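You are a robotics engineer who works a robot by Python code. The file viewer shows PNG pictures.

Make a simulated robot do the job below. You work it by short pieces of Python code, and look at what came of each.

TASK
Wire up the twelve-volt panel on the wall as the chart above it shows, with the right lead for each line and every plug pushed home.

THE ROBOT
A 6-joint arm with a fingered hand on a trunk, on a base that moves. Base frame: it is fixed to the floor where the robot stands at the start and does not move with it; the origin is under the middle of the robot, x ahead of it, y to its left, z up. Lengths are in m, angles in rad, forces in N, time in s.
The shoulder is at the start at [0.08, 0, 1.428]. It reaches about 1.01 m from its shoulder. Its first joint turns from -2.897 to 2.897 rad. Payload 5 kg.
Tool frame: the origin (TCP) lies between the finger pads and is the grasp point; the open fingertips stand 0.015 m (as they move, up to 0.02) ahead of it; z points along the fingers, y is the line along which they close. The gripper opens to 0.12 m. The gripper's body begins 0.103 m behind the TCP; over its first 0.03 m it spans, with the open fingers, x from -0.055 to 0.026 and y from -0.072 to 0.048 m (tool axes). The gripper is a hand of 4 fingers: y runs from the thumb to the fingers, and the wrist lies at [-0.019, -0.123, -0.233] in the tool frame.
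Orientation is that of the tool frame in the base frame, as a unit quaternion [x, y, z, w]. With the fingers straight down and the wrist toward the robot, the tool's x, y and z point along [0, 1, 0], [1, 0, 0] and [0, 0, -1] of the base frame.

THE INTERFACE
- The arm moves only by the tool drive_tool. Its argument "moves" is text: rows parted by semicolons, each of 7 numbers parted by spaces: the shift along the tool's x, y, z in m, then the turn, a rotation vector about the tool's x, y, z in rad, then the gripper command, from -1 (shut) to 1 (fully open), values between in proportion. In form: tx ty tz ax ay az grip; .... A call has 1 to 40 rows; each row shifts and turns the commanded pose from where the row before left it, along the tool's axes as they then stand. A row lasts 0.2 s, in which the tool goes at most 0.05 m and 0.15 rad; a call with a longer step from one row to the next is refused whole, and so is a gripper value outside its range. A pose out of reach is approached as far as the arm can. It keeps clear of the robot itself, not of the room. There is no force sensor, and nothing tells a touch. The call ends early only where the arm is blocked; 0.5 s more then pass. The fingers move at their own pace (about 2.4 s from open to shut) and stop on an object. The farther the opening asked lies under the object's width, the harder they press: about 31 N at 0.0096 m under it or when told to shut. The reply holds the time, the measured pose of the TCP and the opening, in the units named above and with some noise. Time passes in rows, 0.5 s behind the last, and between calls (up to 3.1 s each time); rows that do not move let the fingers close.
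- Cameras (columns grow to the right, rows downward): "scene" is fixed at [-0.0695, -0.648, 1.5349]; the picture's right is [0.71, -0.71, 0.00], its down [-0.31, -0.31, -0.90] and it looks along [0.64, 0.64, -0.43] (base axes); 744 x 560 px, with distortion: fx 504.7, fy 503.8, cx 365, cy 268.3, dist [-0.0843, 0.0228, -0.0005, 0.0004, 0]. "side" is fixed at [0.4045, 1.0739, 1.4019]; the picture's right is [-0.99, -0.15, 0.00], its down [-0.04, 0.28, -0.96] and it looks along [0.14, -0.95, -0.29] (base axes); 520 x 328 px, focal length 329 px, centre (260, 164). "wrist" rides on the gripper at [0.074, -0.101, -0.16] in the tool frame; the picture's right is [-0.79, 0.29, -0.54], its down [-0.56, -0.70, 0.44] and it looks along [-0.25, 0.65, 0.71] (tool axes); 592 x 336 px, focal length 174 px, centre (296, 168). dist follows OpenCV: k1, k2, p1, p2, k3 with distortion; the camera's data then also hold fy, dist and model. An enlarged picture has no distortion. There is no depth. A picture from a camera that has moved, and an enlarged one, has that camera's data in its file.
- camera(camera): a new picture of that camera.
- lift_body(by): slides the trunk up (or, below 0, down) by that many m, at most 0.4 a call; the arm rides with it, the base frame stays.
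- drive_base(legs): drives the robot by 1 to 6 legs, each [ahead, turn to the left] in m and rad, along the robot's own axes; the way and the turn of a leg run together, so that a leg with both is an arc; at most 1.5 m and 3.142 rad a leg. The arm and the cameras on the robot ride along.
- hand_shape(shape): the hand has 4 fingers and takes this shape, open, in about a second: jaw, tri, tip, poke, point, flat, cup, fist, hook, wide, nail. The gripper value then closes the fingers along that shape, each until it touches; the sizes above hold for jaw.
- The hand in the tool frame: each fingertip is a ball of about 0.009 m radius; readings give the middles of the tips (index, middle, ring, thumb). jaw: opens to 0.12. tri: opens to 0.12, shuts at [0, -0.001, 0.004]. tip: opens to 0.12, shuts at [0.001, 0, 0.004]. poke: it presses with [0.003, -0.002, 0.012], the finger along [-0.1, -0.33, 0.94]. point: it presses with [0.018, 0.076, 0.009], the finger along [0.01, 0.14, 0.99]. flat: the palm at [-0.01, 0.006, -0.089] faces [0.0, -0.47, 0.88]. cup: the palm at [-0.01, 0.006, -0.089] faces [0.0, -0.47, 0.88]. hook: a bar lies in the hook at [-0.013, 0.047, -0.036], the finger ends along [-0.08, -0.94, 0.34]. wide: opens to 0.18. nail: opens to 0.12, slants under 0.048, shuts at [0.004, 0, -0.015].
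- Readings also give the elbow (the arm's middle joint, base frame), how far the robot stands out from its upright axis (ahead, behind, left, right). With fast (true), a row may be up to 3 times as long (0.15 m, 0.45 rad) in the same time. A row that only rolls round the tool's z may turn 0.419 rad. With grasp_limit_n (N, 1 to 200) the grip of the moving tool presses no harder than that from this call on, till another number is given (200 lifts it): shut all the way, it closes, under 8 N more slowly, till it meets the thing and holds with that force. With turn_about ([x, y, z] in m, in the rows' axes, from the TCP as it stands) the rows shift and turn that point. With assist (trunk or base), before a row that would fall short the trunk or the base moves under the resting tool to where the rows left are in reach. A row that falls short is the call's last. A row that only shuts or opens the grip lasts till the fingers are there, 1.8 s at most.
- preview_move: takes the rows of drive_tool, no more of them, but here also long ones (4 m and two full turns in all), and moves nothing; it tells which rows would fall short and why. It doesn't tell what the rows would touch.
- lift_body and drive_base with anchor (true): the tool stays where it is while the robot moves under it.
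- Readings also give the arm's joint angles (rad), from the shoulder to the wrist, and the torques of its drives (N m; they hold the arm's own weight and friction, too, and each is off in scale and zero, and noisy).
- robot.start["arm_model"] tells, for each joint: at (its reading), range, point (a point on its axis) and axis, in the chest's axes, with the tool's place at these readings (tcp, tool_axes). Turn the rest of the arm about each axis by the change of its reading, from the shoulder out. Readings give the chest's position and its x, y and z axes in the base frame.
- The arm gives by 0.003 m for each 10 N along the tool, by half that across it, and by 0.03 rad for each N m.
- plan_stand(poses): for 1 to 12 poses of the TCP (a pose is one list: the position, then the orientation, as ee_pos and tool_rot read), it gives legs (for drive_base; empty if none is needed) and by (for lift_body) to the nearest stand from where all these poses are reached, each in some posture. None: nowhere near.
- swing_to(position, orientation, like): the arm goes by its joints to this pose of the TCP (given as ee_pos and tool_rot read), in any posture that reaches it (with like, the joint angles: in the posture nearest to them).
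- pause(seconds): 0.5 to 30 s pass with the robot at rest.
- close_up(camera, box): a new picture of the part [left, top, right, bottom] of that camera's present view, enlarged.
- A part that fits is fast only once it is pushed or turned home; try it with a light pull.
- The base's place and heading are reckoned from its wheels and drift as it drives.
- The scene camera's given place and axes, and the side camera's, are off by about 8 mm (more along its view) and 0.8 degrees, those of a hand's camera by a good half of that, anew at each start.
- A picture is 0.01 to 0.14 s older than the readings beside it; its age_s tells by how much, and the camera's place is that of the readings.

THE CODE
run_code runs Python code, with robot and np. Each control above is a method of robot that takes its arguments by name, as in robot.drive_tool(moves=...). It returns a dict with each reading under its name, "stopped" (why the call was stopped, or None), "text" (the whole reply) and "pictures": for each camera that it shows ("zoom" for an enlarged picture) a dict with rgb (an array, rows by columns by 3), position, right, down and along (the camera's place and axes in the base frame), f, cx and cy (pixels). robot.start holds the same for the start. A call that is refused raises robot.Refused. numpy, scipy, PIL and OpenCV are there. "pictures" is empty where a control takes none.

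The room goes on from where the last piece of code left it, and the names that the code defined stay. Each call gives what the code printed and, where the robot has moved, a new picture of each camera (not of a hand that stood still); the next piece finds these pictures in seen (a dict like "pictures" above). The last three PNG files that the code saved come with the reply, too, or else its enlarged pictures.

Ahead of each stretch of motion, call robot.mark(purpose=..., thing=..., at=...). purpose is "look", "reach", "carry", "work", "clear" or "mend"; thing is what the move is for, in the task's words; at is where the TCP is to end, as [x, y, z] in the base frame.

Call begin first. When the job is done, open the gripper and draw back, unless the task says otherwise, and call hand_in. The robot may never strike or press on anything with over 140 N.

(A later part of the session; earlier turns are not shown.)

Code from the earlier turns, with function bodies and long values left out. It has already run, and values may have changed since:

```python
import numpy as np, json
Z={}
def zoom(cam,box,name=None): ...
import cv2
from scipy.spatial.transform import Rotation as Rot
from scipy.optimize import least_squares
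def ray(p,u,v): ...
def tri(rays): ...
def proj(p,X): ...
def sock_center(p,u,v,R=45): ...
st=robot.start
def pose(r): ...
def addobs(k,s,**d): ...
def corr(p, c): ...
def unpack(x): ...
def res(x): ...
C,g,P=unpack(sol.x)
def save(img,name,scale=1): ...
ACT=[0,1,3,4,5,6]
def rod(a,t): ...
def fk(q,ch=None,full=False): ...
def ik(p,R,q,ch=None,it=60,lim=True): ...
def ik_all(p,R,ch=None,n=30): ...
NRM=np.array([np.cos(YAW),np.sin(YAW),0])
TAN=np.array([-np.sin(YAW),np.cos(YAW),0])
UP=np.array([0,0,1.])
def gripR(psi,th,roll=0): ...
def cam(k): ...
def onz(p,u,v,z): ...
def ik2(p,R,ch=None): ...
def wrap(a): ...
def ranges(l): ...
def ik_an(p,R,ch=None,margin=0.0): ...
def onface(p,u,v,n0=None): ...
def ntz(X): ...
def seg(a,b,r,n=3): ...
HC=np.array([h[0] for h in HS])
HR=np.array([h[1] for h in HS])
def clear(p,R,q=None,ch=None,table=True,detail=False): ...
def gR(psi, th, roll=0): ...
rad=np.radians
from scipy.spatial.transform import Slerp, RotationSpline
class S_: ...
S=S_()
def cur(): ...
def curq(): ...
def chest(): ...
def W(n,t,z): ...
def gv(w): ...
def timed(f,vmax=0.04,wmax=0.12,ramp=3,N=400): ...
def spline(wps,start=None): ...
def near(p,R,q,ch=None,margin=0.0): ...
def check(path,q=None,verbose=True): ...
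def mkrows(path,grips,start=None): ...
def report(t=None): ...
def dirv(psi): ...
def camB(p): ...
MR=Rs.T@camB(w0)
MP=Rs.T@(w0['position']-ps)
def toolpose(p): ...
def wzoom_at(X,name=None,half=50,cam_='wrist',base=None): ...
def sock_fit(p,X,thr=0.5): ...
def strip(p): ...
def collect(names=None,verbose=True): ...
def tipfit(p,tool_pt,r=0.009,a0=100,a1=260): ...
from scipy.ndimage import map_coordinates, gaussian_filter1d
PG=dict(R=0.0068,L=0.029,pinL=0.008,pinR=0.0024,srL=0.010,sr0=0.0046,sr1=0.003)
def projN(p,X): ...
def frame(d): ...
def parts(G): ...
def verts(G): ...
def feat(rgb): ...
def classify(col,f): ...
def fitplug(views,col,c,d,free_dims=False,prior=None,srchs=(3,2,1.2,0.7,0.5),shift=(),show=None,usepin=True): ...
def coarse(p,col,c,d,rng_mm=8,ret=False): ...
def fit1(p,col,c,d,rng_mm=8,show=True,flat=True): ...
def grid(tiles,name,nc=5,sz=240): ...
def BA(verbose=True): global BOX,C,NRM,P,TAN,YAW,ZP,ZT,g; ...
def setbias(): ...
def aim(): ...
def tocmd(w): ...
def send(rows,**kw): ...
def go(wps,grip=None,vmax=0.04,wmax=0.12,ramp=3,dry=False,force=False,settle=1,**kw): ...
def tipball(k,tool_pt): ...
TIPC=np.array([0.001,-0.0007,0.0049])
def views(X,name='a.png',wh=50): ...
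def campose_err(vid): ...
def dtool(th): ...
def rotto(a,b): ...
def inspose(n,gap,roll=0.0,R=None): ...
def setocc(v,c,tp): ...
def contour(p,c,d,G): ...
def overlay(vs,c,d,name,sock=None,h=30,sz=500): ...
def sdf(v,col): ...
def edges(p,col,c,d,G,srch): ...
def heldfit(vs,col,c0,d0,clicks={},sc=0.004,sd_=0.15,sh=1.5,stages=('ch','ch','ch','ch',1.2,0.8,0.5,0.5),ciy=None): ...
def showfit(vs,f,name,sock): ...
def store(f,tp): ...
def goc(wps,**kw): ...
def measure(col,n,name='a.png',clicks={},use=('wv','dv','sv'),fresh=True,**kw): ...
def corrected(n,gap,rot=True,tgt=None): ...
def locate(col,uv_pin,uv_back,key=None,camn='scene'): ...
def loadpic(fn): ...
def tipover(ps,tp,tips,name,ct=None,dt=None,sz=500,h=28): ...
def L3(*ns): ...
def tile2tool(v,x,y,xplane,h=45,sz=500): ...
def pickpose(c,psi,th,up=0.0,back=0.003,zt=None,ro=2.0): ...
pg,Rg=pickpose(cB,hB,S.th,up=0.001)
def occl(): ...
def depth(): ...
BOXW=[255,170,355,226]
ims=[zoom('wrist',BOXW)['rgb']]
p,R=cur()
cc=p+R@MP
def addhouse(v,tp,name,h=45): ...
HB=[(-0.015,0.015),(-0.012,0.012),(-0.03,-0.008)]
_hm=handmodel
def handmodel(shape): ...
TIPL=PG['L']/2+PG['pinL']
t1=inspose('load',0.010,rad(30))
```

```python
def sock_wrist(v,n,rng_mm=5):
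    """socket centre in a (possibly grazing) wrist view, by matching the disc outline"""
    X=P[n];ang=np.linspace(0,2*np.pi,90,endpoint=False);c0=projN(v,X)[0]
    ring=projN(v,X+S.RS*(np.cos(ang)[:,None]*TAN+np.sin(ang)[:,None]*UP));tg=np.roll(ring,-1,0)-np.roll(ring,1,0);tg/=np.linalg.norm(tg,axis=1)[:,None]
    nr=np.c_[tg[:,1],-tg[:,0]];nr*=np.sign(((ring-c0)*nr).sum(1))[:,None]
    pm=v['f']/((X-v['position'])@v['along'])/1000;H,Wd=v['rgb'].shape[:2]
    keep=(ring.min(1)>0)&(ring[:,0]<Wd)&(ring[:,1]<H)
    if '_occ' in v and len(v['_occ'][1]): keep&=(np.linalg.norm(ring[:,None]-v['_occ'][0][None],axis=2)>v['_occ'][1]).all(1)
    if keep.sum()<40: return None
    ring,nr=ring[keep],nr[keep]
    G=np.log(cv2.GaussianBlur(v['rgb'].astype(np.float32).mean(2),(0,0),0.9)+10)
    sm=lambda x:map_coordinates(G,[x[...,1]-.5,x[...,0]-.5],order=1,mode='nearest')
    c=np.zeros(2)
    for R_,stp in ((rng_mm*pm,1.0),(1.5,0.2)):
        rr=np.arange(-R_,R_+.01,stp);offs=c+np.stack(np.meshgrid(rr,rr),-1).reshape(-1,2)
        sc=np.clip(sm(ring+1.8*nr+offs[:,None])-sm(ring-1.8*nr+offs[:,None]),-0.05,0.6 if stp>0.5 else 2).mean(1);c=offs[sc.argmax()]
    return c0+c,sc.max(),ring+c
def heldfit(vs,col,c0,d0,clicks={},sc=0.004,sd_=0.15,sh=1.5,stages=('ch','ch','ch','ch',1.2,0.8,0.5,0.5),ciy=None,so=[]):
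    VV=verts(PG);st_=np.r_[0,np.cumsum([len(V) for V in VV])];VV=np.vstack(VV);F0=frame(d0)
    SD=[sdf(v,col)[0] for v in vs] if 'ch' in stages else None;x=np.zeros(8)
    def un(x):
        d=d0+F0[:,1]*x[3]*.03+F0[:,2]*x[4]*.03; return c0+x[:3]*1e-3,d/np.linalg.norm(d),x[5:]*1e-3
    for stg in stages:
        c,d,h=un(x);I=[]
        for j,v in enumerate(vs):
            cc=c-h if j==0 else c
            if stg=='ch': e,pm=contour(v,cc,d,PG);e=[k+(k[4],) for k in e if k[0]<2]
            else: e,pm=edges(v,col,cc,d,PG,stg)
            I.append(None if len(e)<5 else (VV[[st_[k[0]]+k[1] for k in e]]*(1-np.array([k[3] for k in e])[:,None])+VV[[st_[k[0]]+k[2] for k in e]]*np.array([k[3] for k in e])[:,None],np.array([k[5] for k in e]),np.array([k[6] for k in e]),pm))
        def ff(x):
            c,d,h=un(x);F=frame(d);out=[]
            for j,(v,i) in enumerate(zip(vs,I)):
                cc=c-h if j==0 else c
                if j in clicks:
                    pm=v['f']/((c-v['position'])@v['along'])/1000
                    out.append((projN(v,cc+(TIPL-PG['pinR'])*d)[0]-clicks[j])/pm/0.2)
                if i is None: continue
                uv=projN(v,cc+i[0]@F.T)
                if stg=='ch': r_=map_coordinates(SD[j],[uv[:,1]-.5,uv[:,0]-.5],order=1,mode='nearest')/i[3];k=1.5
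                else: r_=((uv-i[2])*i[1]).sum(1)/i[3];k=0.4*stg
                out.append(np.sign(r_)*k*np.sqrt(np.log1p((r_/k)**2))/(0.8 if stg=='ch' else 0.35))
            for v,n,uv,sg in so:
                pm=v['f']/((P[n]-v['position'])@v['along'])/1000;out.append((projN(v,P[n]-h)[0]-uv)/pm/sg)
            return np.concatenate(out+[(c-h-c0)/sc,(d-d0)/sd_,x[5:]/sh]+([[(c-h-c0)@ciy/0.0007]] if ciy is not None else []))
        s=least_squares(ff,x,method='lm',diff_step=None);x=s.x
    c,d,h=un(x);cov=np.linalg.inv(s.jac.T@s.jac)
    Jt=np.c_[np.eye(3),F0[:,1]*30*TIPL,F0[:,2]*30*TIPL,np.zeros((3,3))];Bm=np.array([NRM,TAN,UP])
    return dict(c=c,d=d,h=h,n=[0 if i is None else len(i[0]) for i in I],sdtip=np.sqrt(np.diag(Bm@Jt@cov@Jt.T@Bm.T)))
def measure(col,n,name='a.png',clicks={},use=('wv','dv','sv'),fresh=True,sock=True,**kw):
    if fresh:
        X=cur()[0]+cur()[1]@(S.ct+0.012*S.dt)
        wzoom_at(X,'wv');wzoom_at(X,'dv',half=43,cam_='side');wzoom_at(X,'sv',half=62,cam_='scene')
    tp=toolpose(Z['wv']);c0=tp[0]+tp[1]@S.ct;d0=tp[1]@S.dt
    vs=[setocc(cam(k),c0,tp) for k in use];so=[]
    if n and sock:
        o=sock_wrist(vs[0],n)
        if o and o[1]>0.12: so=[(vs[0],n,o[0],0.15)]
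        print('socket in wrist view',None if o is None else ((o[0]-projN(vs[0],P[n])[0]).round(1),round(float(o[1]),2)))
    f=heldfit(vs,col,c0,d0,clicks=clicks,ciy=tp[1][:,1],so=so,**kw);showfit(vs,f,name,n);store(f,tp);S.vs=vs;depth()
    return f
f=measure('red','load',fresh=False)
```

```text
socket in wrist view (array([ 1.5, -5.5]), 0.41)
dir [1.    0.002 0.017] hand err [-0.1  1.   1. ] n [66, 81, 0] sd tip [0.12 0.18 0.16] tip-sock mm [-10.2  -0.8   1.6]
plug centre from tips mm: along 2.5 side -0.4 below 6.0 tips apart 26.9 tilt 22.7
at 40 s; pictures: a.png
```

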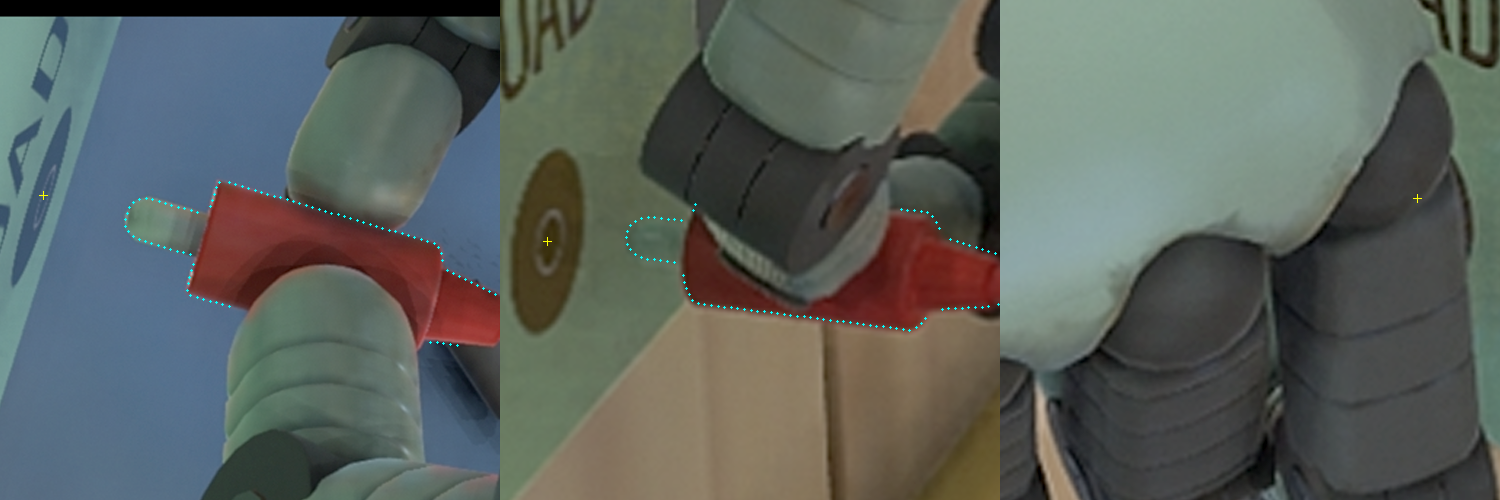

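```python
v=S.vs[0];o=sock_wrist(v,'load');c=o[0];x0,y0=int(c[0])-50,int(c[1])-75
im=cv2.resize(v['rgb'][y0:y0+150,x0:x0+100],None,fx=6,fy=6,interpolation=cv2.INTER_CUBIC);im2=im.copy()
for q_ in list(o[2])+[c]: cv2.circle(im2,tuple(((q_-[x0,y0])*6).astype(int).tolist()),1,(255,255,0),-1)
save(np.hstack([im,im2]),'a.png')
```

```text
at 40 s; pictures: a.png
```

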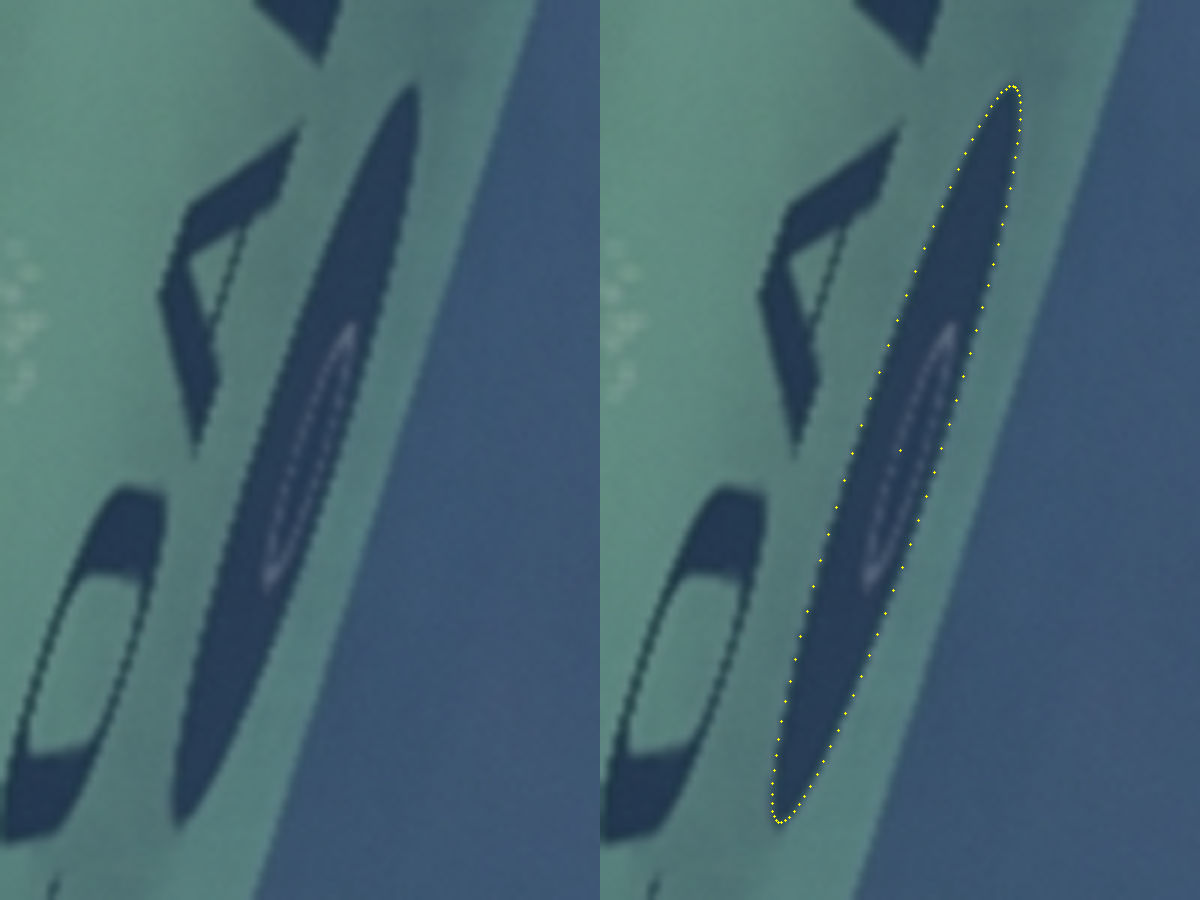

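```python
tg=W(1,0,0.06)
pp=corrected('load',-0.0097,tgt=tg);print(clear(*pp,detail=True))
robot.mark(purpose='work',thing='push red plug home in BATTERY LOAD',at=pp[0].round(3).tolist())
goc([corrected('load',0.0015,tgt=tg)],vmax=0.005,wmax=0.04,ramp=2,settle=1);print(S.r['joint torques'])
f=measure('red','load')
```

```text
(np.float64(-0.00031905393577089623), (np.int64(3), np.int64(3)))
rows 3 max joint step 0.03 limit margin 0.16 clearance 0.011 (row,sphere,box (0, 3, 3)) q_end [-0.52  0.55  0.    1.45 -0.34 -1.81  2.34]
t=41.3 ntz [0.6676 0.3113 0.9716] open 0.0053 err mm [-0.2 -0.5 -0.5] rot [ 3.  5. -0.] tips [0.0043, 0.0105, -0.0136] [0.0044, -0.0162, -0.0171]
[0.75, 23.61, 0.76, 9.46, -0.63, 0.74, 0.16]
socket in wrist view (array([ -8.6, -10.2]), 0.32)
dir [ 0.998 -0.002  0.058] hand err [-1.9  1.3  0.6] n [66, 81, 0] sd tip [0.11 0.17 0.15] tip-sock mm [-1.5 -0.2 -1. ]
plug centre from tips mm: along 2.4 side -0.3 below 6.2 tips apart 26.9 tilt 22.8
at 41 s; pictures: scene, wrist, side, a.png
```

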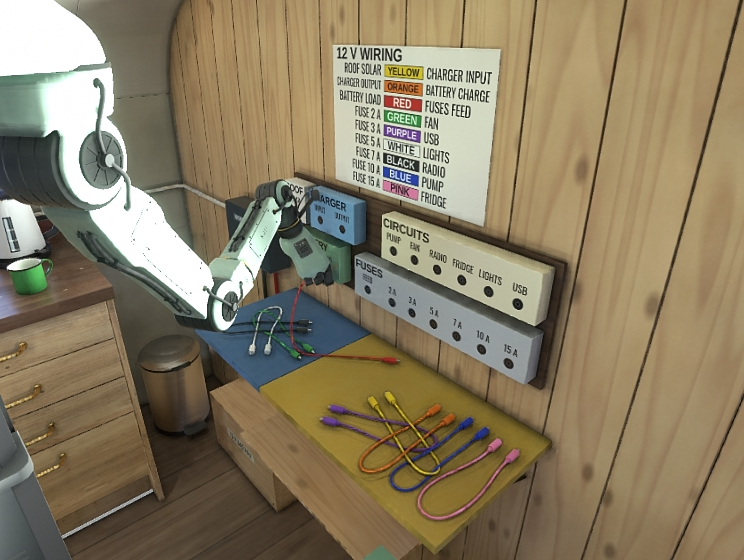

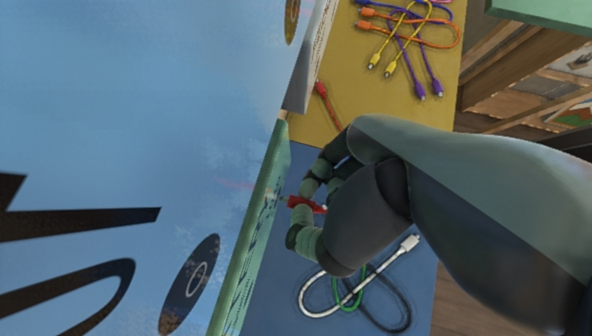

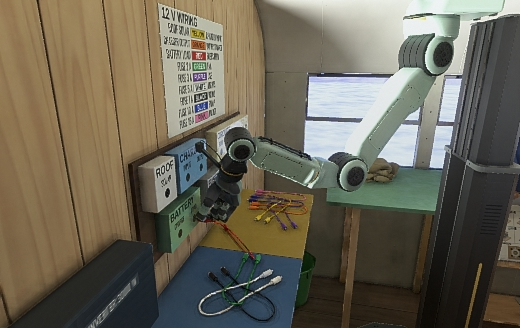

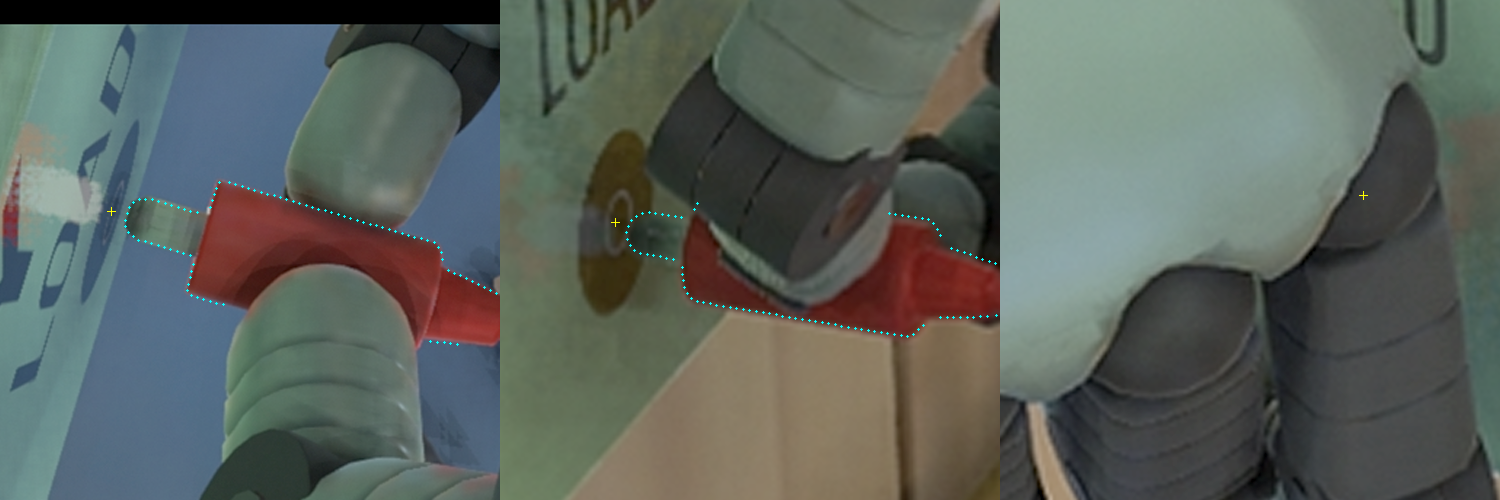

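```python
_contour1=contour
def contour(p,c,d,G):
    con,pm=_contour1(p,c,d,G)
    if c[2]>0.95:
        Vp=verts(G)[2];F=frame(d)
        con=[k for k in con if k[0]!=2 or (c+F@(Vp[k[1]]*(1-k[3])+Vp[k[2]]*k[3]))@NRM<g[1]-0.0015]
    return con,pm
goc([corrected('load',0.0005,False),corrected('load',-0.0045,False)],vmax=0.003,ramp=1,settle=0);print(S.r['joint torques'])
f=measure('red','load')
```

```text
rows 3 max joint step 0.01 limit margin 0.20 clearance 0.005 (row,sphere,box (2, 3, 3)) q_end [-0.52  0.56  0.    1.43 -0.34 -1.8   2.34]
t=42.4 ntz [0.6712 0.3124 0.9722] open 0.0052 err mm [-2.6  0.4 -0.8] rot [ 3.  3. -1.] tips [0.0043, 0.0105, -0.0136] [0.0044, -0.0162, -0.0171]
[0.92, 25.5, 0.89, 9.97, -0.98, 1.6, 0.18]
socket in wrist view (array([-9.5, -2.1]), 0.22)
dir [ 0.998 -0.026  0.048] hand err [-1.8 -0.1  1. ] n [51, 70, 0] sd tip [0.13 0.2  0.19] tip-sock mm [2.5 0.3 0.8]
plug centre from tips mm: along 1.8 side -0.2 below 6.2 tips apart 26.9 tilt 22.7
at 42 s; pictures: scene, wrist, side, a.png
```

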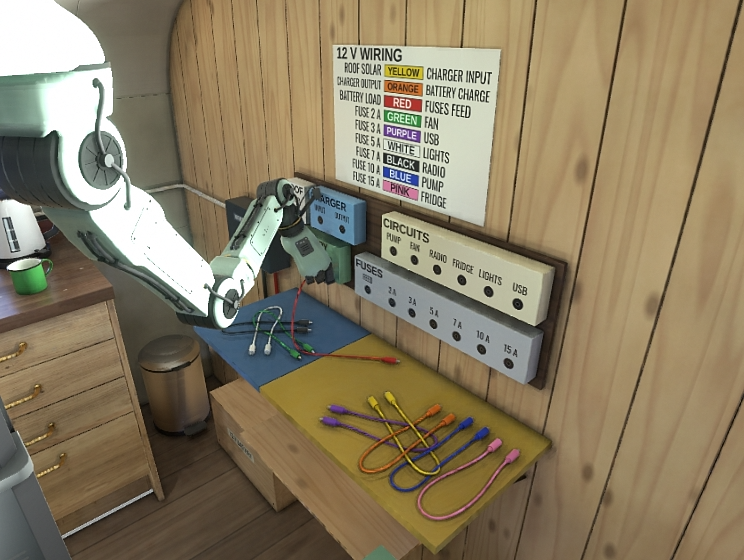

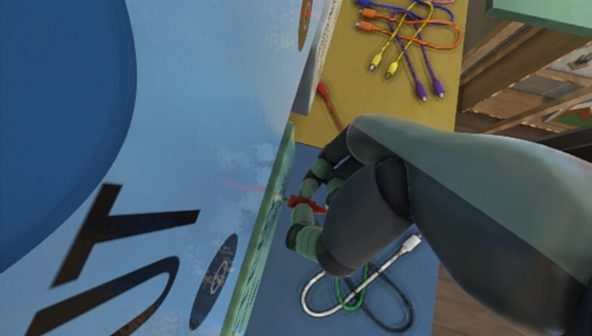

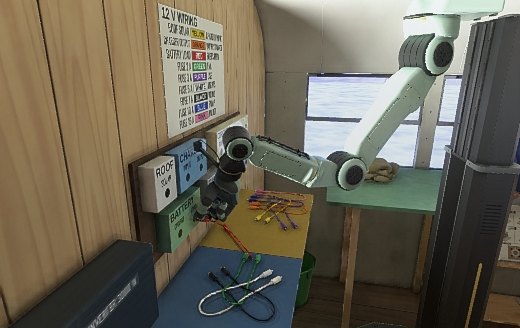

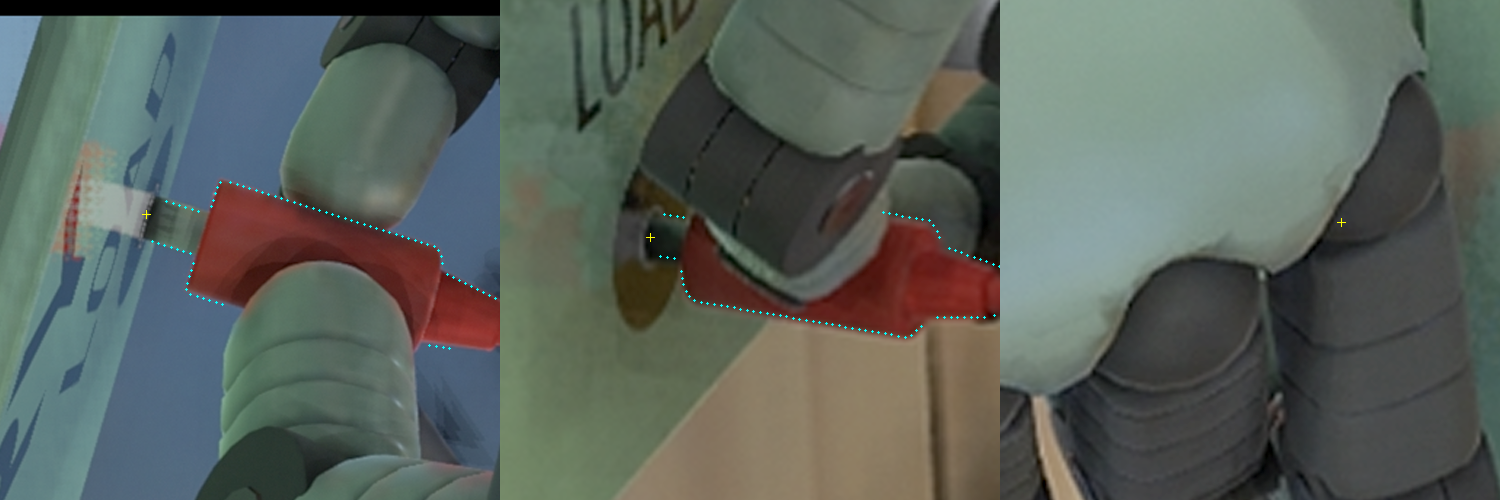

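```python
def push(dn,dt=0,dz=0,vmax=0.003,settle=0,**kw):
    return goc([(S.cmd[0]+W(dn,dt,dz),S.cmd[1])],vmax=vmax,ramp=1,settle=settle,force=True,**kw)
push(0.003);print(S.r['joint torques'])
f=measure('red','load',stages=(1.5,1.2,0.8,0.5))
```

```text
rows 2 max joint step 0.01 limit margin 0.21 clearance 0.002 (row,sphere,box (1, 3, 3)) q_end [-0.51  0.57  0.    1.42 -0.34 -1.8   2.33]
t=43.1 ntz [0.6735 0.3125 0.9735] open 0.0053 err mm [-3.3  0.6  0.4] rot [ 3.  3. -1.] tips [0.0043, 0.0105, -0.0136] [0.0026, -0.0153, -0.0165]
[2.34, 26.82, 0.83, 10.0, -1.33, 2.15, 0.27]
socket in wrist view (array([-8.7, -5.7]), 0.2)
dir [ 0.998 -0.03   0.054] hand err [-1.8  0.5  0.8] n [43, 66, 0] sd tip [0.12 0.22 0.21] tip-sock mm [4.  0.3 0.9]
plug centre from tips mm: along 2.2 side -0.6 below 5.4 tips apart 26.0 tilt 22.3
at 43 s; pictures: scene, wrist, side, a.png
```

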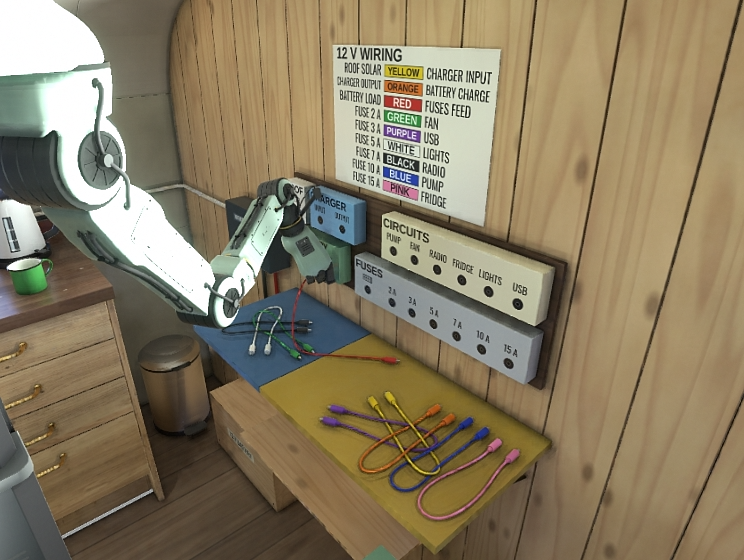

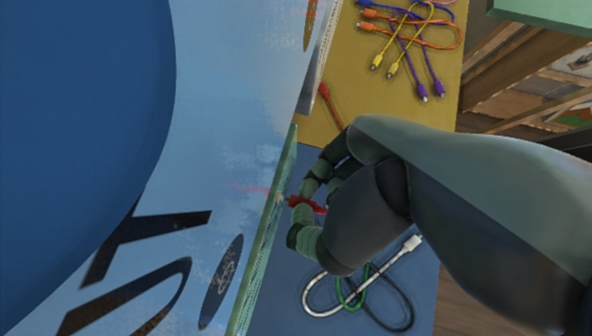

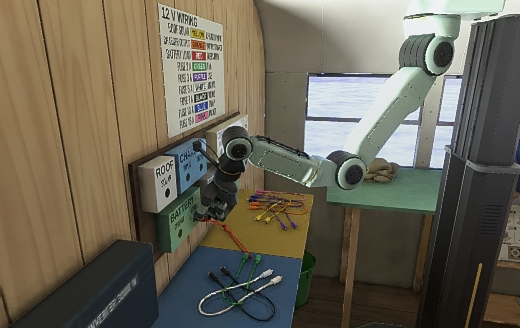

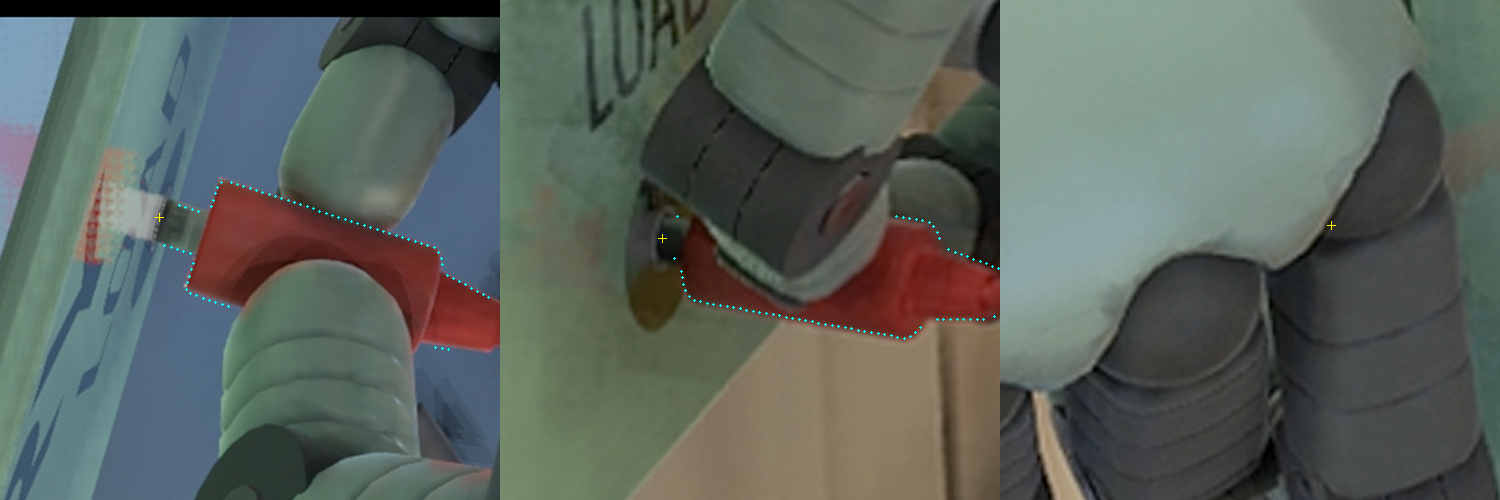

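```python
push(0.0035,dz=-0.0004,grasp_limit_n=18);print(S.r['joint torques'])
f=measure('red','load',stages=(1.5,1.2,0.8,0.5))
```

```text
rows 2 max joint step 0.01 limit margin 0.21 clearance -0.002 (row,sphere,box (1, 3, 3)) q_end [-0.51  0.58  0.    1.41 -0.34 -1.79  2.33]
t=43.6 ntz [0.6751 0.3127 0.9724] open 0.0052 err mm [-5.2  0.8 -0.3] rot [1. 3. 1.] tips [0.0049, 0.0111, -0.0144] [0.0026, -0.0153, -0.0165]
[3.87, 26.81, 0.93, 9.78, -1.7, 2.41, 0.31]
socket in wrist view (array([-7.8,  2.2]), 0.18)
dir [ 0.995 -0.034  0.089] hand err [-1.1 -0.7  0.1] n [45, 61, 0] sd tip [0.13 0.24 0.23] tip-sock mm [4.7 0.2 1. ]
plug centre from tips mm: along 1.3 side -0.7 below 6.0 tips apart 26.6 tilt 20.4
at 44 s; pictures: scene, wrist, side, a.png
```

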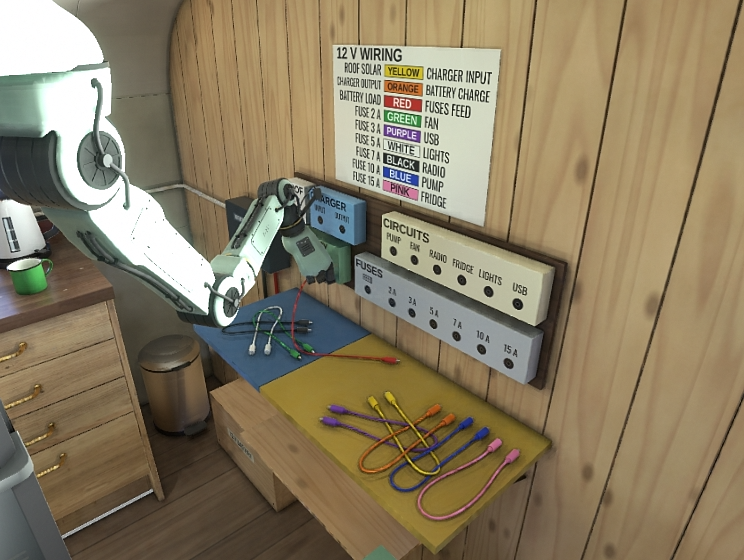

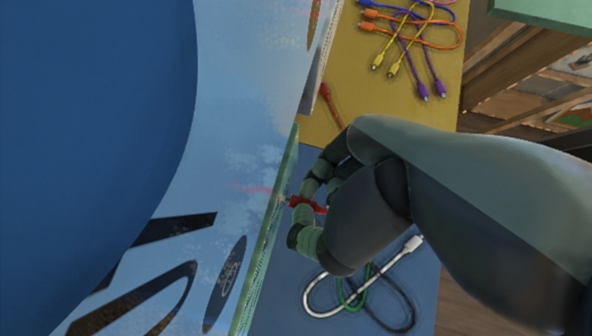

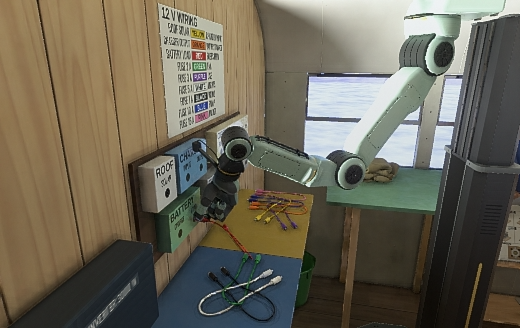

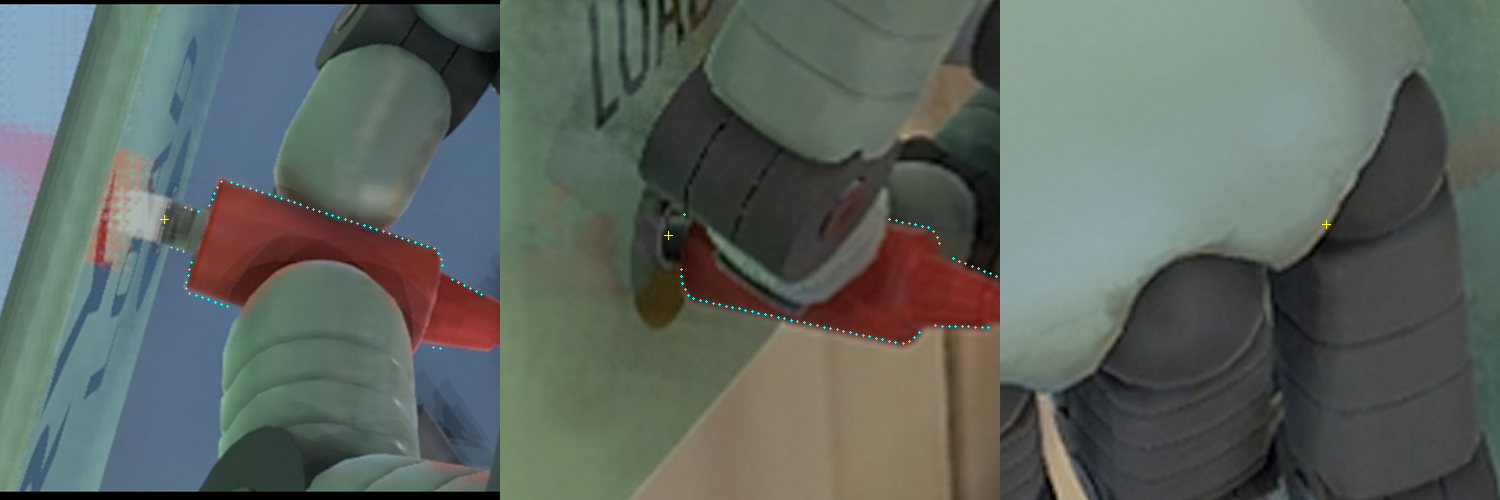

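```python
def force(l,l0,pt=None):
    q=np.array(l['joint angles']);pp,RR,pts,axs=fk(q,np.array(l['chest position']),True);X=pp+RR@S.ct
    J=np.cross(axs,X-pts);dt=(np.array(l['joint torques'])-np.array(l0['joint torques']))[ACT]
    w=1/np.array([0.6,0.7,0.5,0.15,0.12,0.06]);F=np.linalg.lstsq(J*w[:,None],dt*w,rcond=None)[0]
    return ntz(F).round(1),(J@F-dt).round(2)
for l in S.log[-4:]: print(l['time'],l['joint torques'],force(l,S.log[-4]))
```

```text
41.3 [0.75, 23.61, 0.76, 9.46, -0.63, 0.74, 0.16] (array([0., 0., 0.]), array([0., 0., 0., 0., 0., 0.]))
42.4 [0.92, 25.5, 0.89, 9.97, -0.98, 1.6, 0.18] (array([3.4, 0.8, 0.6]), array([ 0.37, -0.02,  0.14,  0.12, -0.01,  0.06]))
43.1 [2.34, 26.82, 0.83, 10.0, -1.33, 2.15, 0.27] (array([6.5, 0.5, 0.4]), array([ 0.08, -0.41,  0.31,  0.08,  0.  ,  0.06]))
43.6 [3.87, 26.81, 0.93, 9.78, -1.7, 2.41, 0.31] (array([ 8.9, -0.4, -0.8]), array([-0.2 , -0.48,  0.27,  0.07,  0.  ,  0.1 ]))
at 44 s; pictures: none, as the robot has not moved
```

```python
L0=S.log[-4]
push(0.003,dz=0.0012,dt=-0.0004);print(force(S.log[-1],L0))
f=measure('red','load',stages=(2,1.5,1.2,0.8,0.5))
```

```text
rows 2 max joint step 0.02 limit margin 0.22 clearance -0.004 (row,sphere,box (1, 3, 3)) q_end [-0.51  0.59  0.    1.4  -0.34 -1.78  2.33]
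t=44.4 ntz [0.6787 0.3128 0.9733] open 0.0051 err mm [-4.6  1.2 -0.6] rot [1. 3. 1.] tips [0.0049, 0.0111, -0.0144] [0.0019, -0.0148, -0.0168]
(array([ 7.8, -0.5, -0.3]), array([-0.41, -0.86,  0.46, -0.03,  0.03,  0.04]))
socket in wrist view (array([-2.2, -6.8]), 0.18)
dir [ 0.999 -0.002  0.054] hand err [-0.7  1.   0.7] n [42, 60, 0] sd tip [0.13 0.24 0.23] tip-sock mm [8.5 0.6 1.6]
plug centre from tips mm: along 1.3 side -0.9 below 6.1 tips apart 26.2 tilt 23.1
at 44 s; pictures: scene, wrist, side, a.png
```

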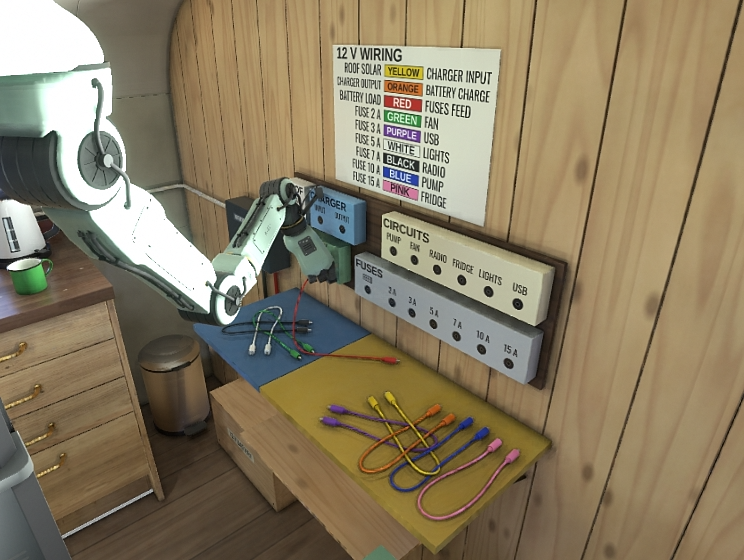

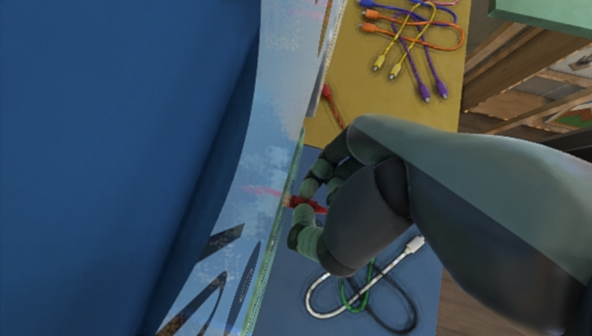

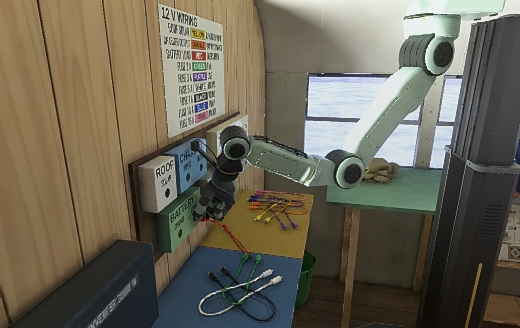

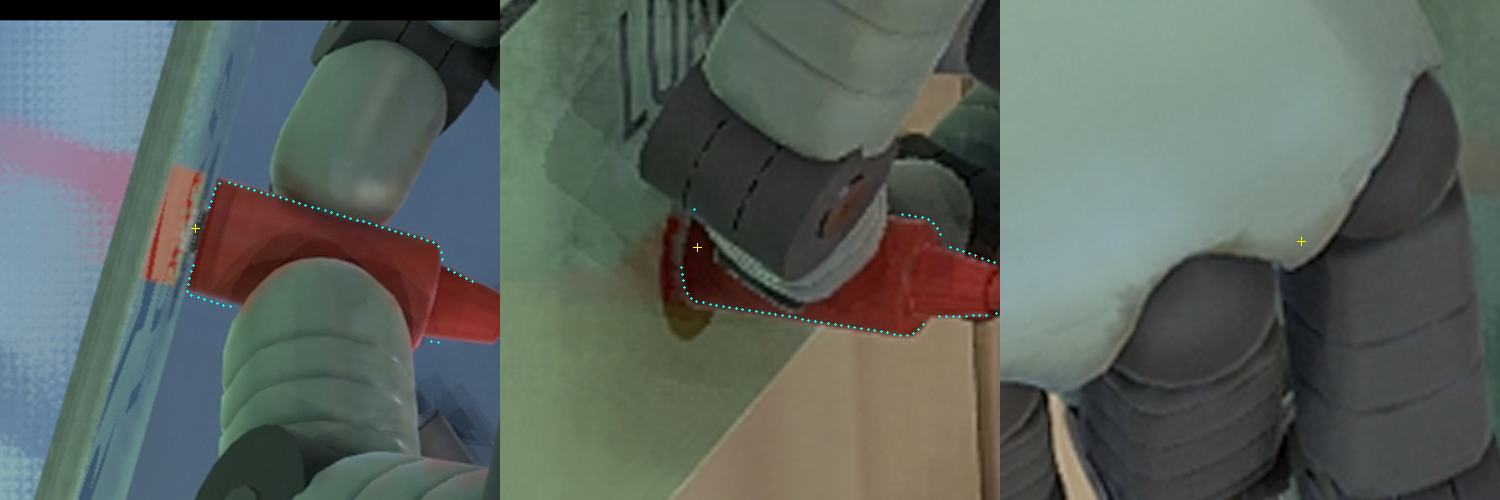

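```python
push(0.003,dz=-0.0005,dt=-0.0003);print(force(S.log[-1],L0))
f=measure('red','load',stages=(1.5,1.2,0.8,0.5))
```

```text
rows 2 max joint step 0.03 limit margin 0.23 clearance -0.007 (row,sphere,box (1, 3, 3)) q_end [-0.5   0.6   0.    1.38 -0.33 -1.77  2.33]
t=45.2 ntz [0.6807 0.3127 0.9752] open 0.0058 err mm [-5.6  1.4  1.8] rot [3. 2. 1.] tips [0.0051, 0.0105, -0.0136] [0.0019, -0.0148, -0.0168]
(array([11.9, -1.1, -0.8]), array([ 0.22, -0.2 ,  0.22,  0.09, -0.01,  0.05]))
socket in wrist view (array([-12.8,  24. ]), 0.14)
dir [0.999 0.003 0.043] hand err [-0.8 -4.4 -1.1] n [40, 63, 0] sd tip [0.18 0.26 0.24] tip-sock mm [10.2 -3.7 -1.2]
plug centre from tips mm: along 0.9 side -0.3 below 6.3 tips apart 25.7 tilt 23.8
at 45 s; pictures: scene, wrist, side, a.png
```

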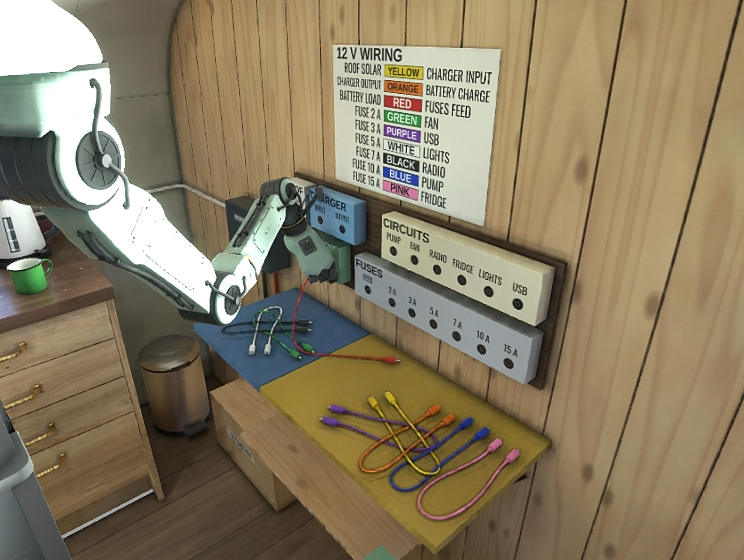

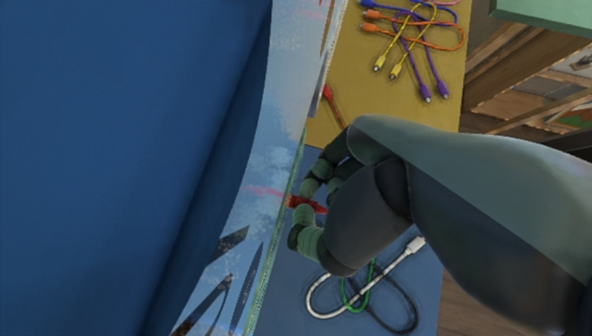

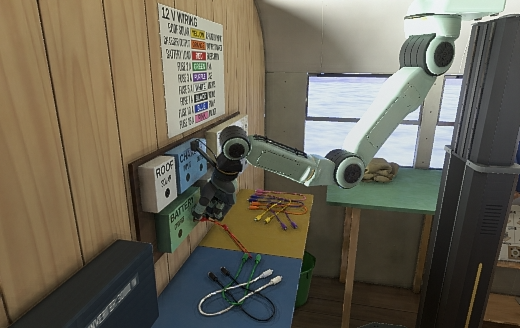

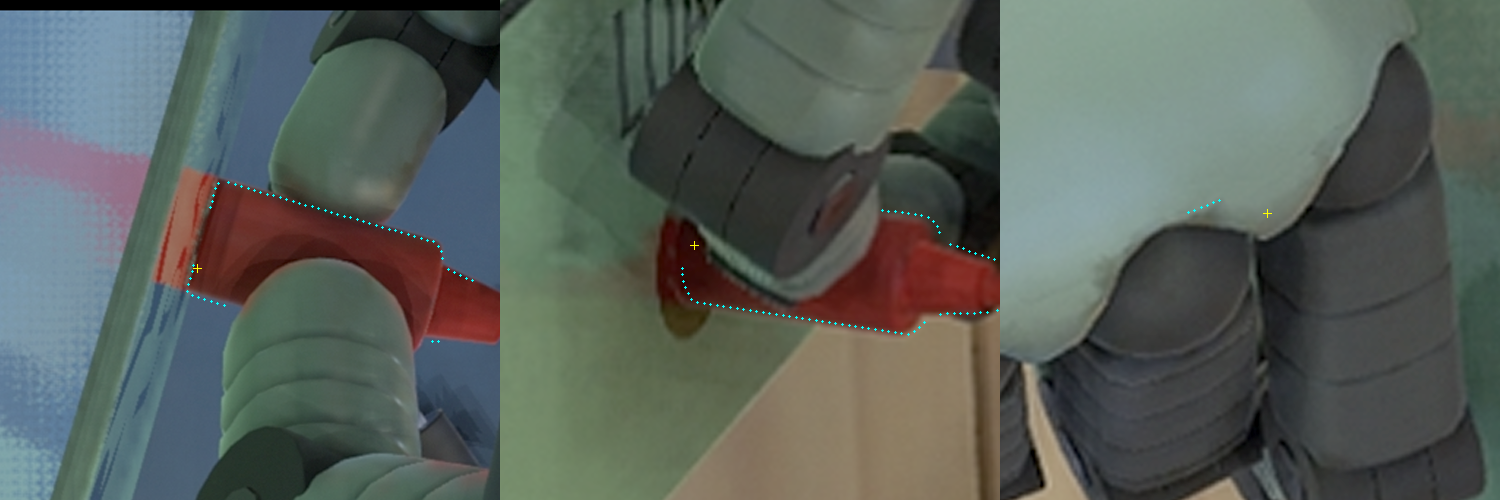

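```python
push(-0.0095,dz=0.0003,vmax=0.004);print(force(S.log[-1],L0))
f=measure('red','load',stages=(1.5,1.2,0.8,0.5),sock=False,sh=0.7)
```

```text
rows 3 max joint step 0.01 limit margin 0.21 clearance -0.004 (row,sphere,box (0, 3, 3)) q_end [-0.51  0.57  0.    1.42 -0.34 -1.79  2.33]
t=46.1 ntz [0.6785 0.3136 0.9735] open 0.0058 err mm [ 1.7  2.3 -0.1] rot [2. 2. 3.] tips [0.0052, 0.0105, -0.0141] [0.0039, -0.0161, -0.0163]
(array([-3.1, -2.1,  0. ]), array([ 0.14, -0.95,  0.71,  0.03,  0.03,  0.01]))
dir [ 0.999 -0.02   0.028] hand err [-0.8 -0.6  0.4] n [44, 57, 0] sd tip [0.32 0.65 0.41] tip-sock mm [10.3 -0.9  0.5]
plug centre from tips mm: along 2.0 side -0.1 below 6.7 tips apart 26.7 tilt 24.0
at 46 s; pictures: scene, wrist, side, a.png
```

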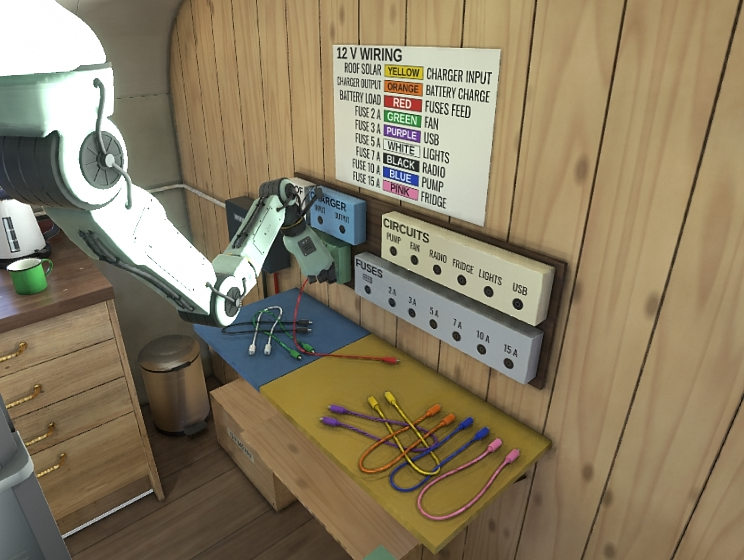

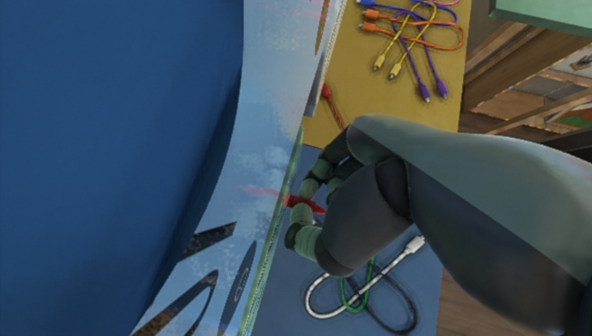

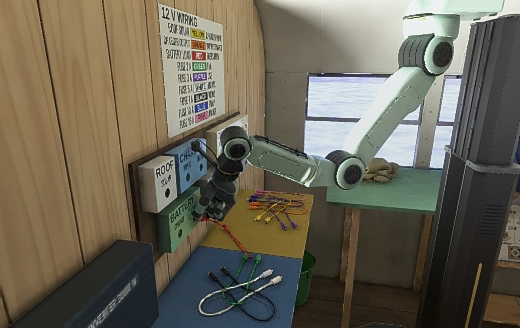

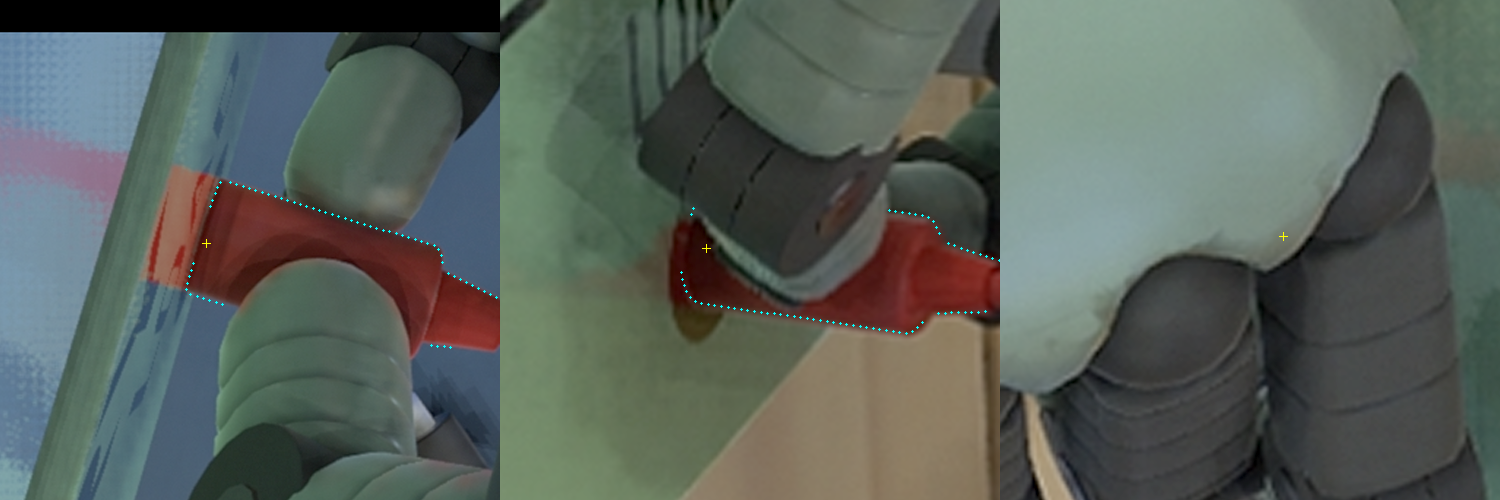

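```python
S.used.add('load')
cA,hA,t2_=locate('red',(398,361),(384,359));save(t2_,'a.png')
for th in (25,-50,-55):
    pp,RR=pickpose(cA,hA,rad(th),up=0.001,back=0.005);q=near(pp,RR,curq());print(th,q,clear(pp,RR,detail=True),clear(pp,RR,table=False,detail=True))
sv_=(S.th,S.dt,S.ct)
for th in (-50,-55):
    S.th=rad(th);S.dt=dtool(S.th);S.ct=TIPC+0.005*S.dt+gR(0,S.th).T@np.array([0,0,-0.004])
    for ro in (0,-30,-60):
        pp,RR=inspose('feed',-0.010,rad(ro));print(th,ro,near(pp,RR,curq()),clear(pp,RR,detail=True))
S.th,S.dt,S.ct=sv_
```

```text
red ntz [0.6876 0.058  0.8264] heading -58.3 [101]
25 None (np.float64(-0.0540896553364118), (np.int64(0), np.int64(4))) (np.float64(-0.0540896553364118), (np.int64(0), np.int64(4)))
-50 [-0.1824  0.1165  0.      1.4382 -0.6245 -0.6317 -0.3385] (np.float64(0.003589093844610933), (np.int64(27), np.int64(6))) (np.float64(0.015700889931015493), (np.int64(25), np.int64(5)))
-55 [-0.2119  0.1112  0.      1.404  -0.8076 -0.6022 -0.2128] (np.float64(0.0032088354674061435), (np.int64(27), np.int64(6))) (np.float64(0.01635549453517261), (np.int64(25), np.int64(5)))
-50 0 [ 0.0236  0.1995  0.      1.8126  0.6626 -1.2056 -1.8085] (np.float64(-0.0007899181702214954), (np.int64(30), np.int64(0)))
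-50 -30 [-0.1905  0.2686  0.      1.8397  0.1019 -1.3852 -1.799 ] (np.float64(-0.0007894528093568606), (np.int64(30), np.int64(0)))
-50 -60 [-0.3956  0.3391  0.      1.6891 -0.4151 -1.4803 -1.8729] (np.float64(0.0018164521333809986), (np.int64(30), np.int64(0)))
-55 0 [ 0.0223  0.1585  0.      1.8251  0.6902 -1.1155 -1.8878] (np.float64(0.0032218976108585127), (np.int64(30), np.int64(0)))
-55 -30 [-0.183   0.2243  0.      1.8651  0.1261 -1.2998 -1.8646] (np.float64(0.0032276445983228253), (np.int64(30), np.int64(0)))
-55 -60 [-0.3854  0.294   0.      1.7357 -0.3865 -1.4123 -1.9373] (np.float64(0.005434340920646876), (np.int64(30), np.int64(0)))
at 46 s; pictures: a.png
```

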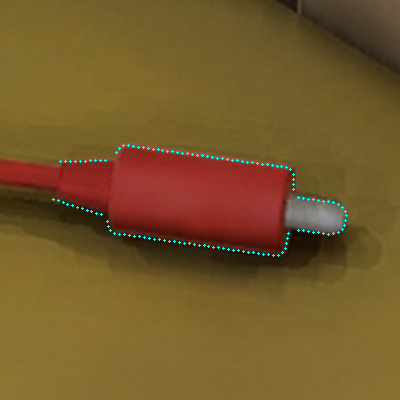

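```python
def release_wp(back=0.03,up=0.022):
    p,R=S.cmd;u=-R@(np.cross([0,1,0],S.dt)*-np.sign(S.th));u/=np.linalg.norm(u)
    return [(p-0.004*NRM+0.008*u,R),(p-back*NRM+up*u,R)]
robot.mark(purpose='clear',thing='let go of the red plug',at=release_wp()[1][0].round(3).tolist())
send([f'0 0 0 0 0 0 {gv(0.024)}']);report()
rw=release_wp();goc(rw,vmax=0.02,ramp=2,settle=0)
th=rad(-52);pg,Rg=pickpose(cA,hA,th,up=0.001,back=0.005)
robot.mark(purpose='reach',thing='red lead, second plug',at=pg.round(3).tolist())
sl=Slerp([0,1],Rot.from_matrix([S.cmd[1],Rg]))
hov=(pg+W(-0.008,0.006,0.025),Rg)
go([(W(0.59,0.20,1.01),sl(0.3).as_matrix()),(W(0.62,0.09,0.93),sl(0.85).as_matrix()),hov],settle=1)
views(cA,'a.png');a=wzoom_at(P['load']-0.02*NRM,'sx',half=62,cam_='scene');b_=wzoom_at(P['load']-0.02*NRM,'dx',half=43,cam_='side');save(np.hstack([a['rgb'][118:446],b_['rgb']]),'b.png')
```

```text
t=47.6 ntz [0.676  0.3125 0.973 ] open 0.0253 tips [0.0035, 0.0214, -0.0142] [0.0028, -0.0238, -0.0164]
rows 3 max joint step 0.08 limit margin 0.11 clearance 0.009 (row,sphere,box (0, 3, 3)) q_end [-0.53  0.51  0.    1.59 -0.35 -1.9   2.31]
t=48.7 ntz [0.6453 0.3003 0.9928] open 0.0244 err mm [-0.7  0.   0.1] rot [ 3.  3. -1.] tips [0.0035, 0.0214, -0.0142] [0.0029, -0.0216, -0.0161]
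rows 25 max joint step 0.14 limit margin 0.00 clearance 0.004 (row,sphere,box (23, 16, 0)) q_end [-0.21  0.09  0.    1.52 -0.65 -0.69 -0.34]
t=54.0 ntz [0.684  0.0564 0.848 ] open 0.0244 err mm [-1.5 -0.2 -0.3] rot [-1.  1. -3.] tips [0.0035, 0.0214, -0.0142] [0.0029, -0.0216, -0.0161]
at 54 s; pictures: scene, wrist, side, a.png, b.png
```

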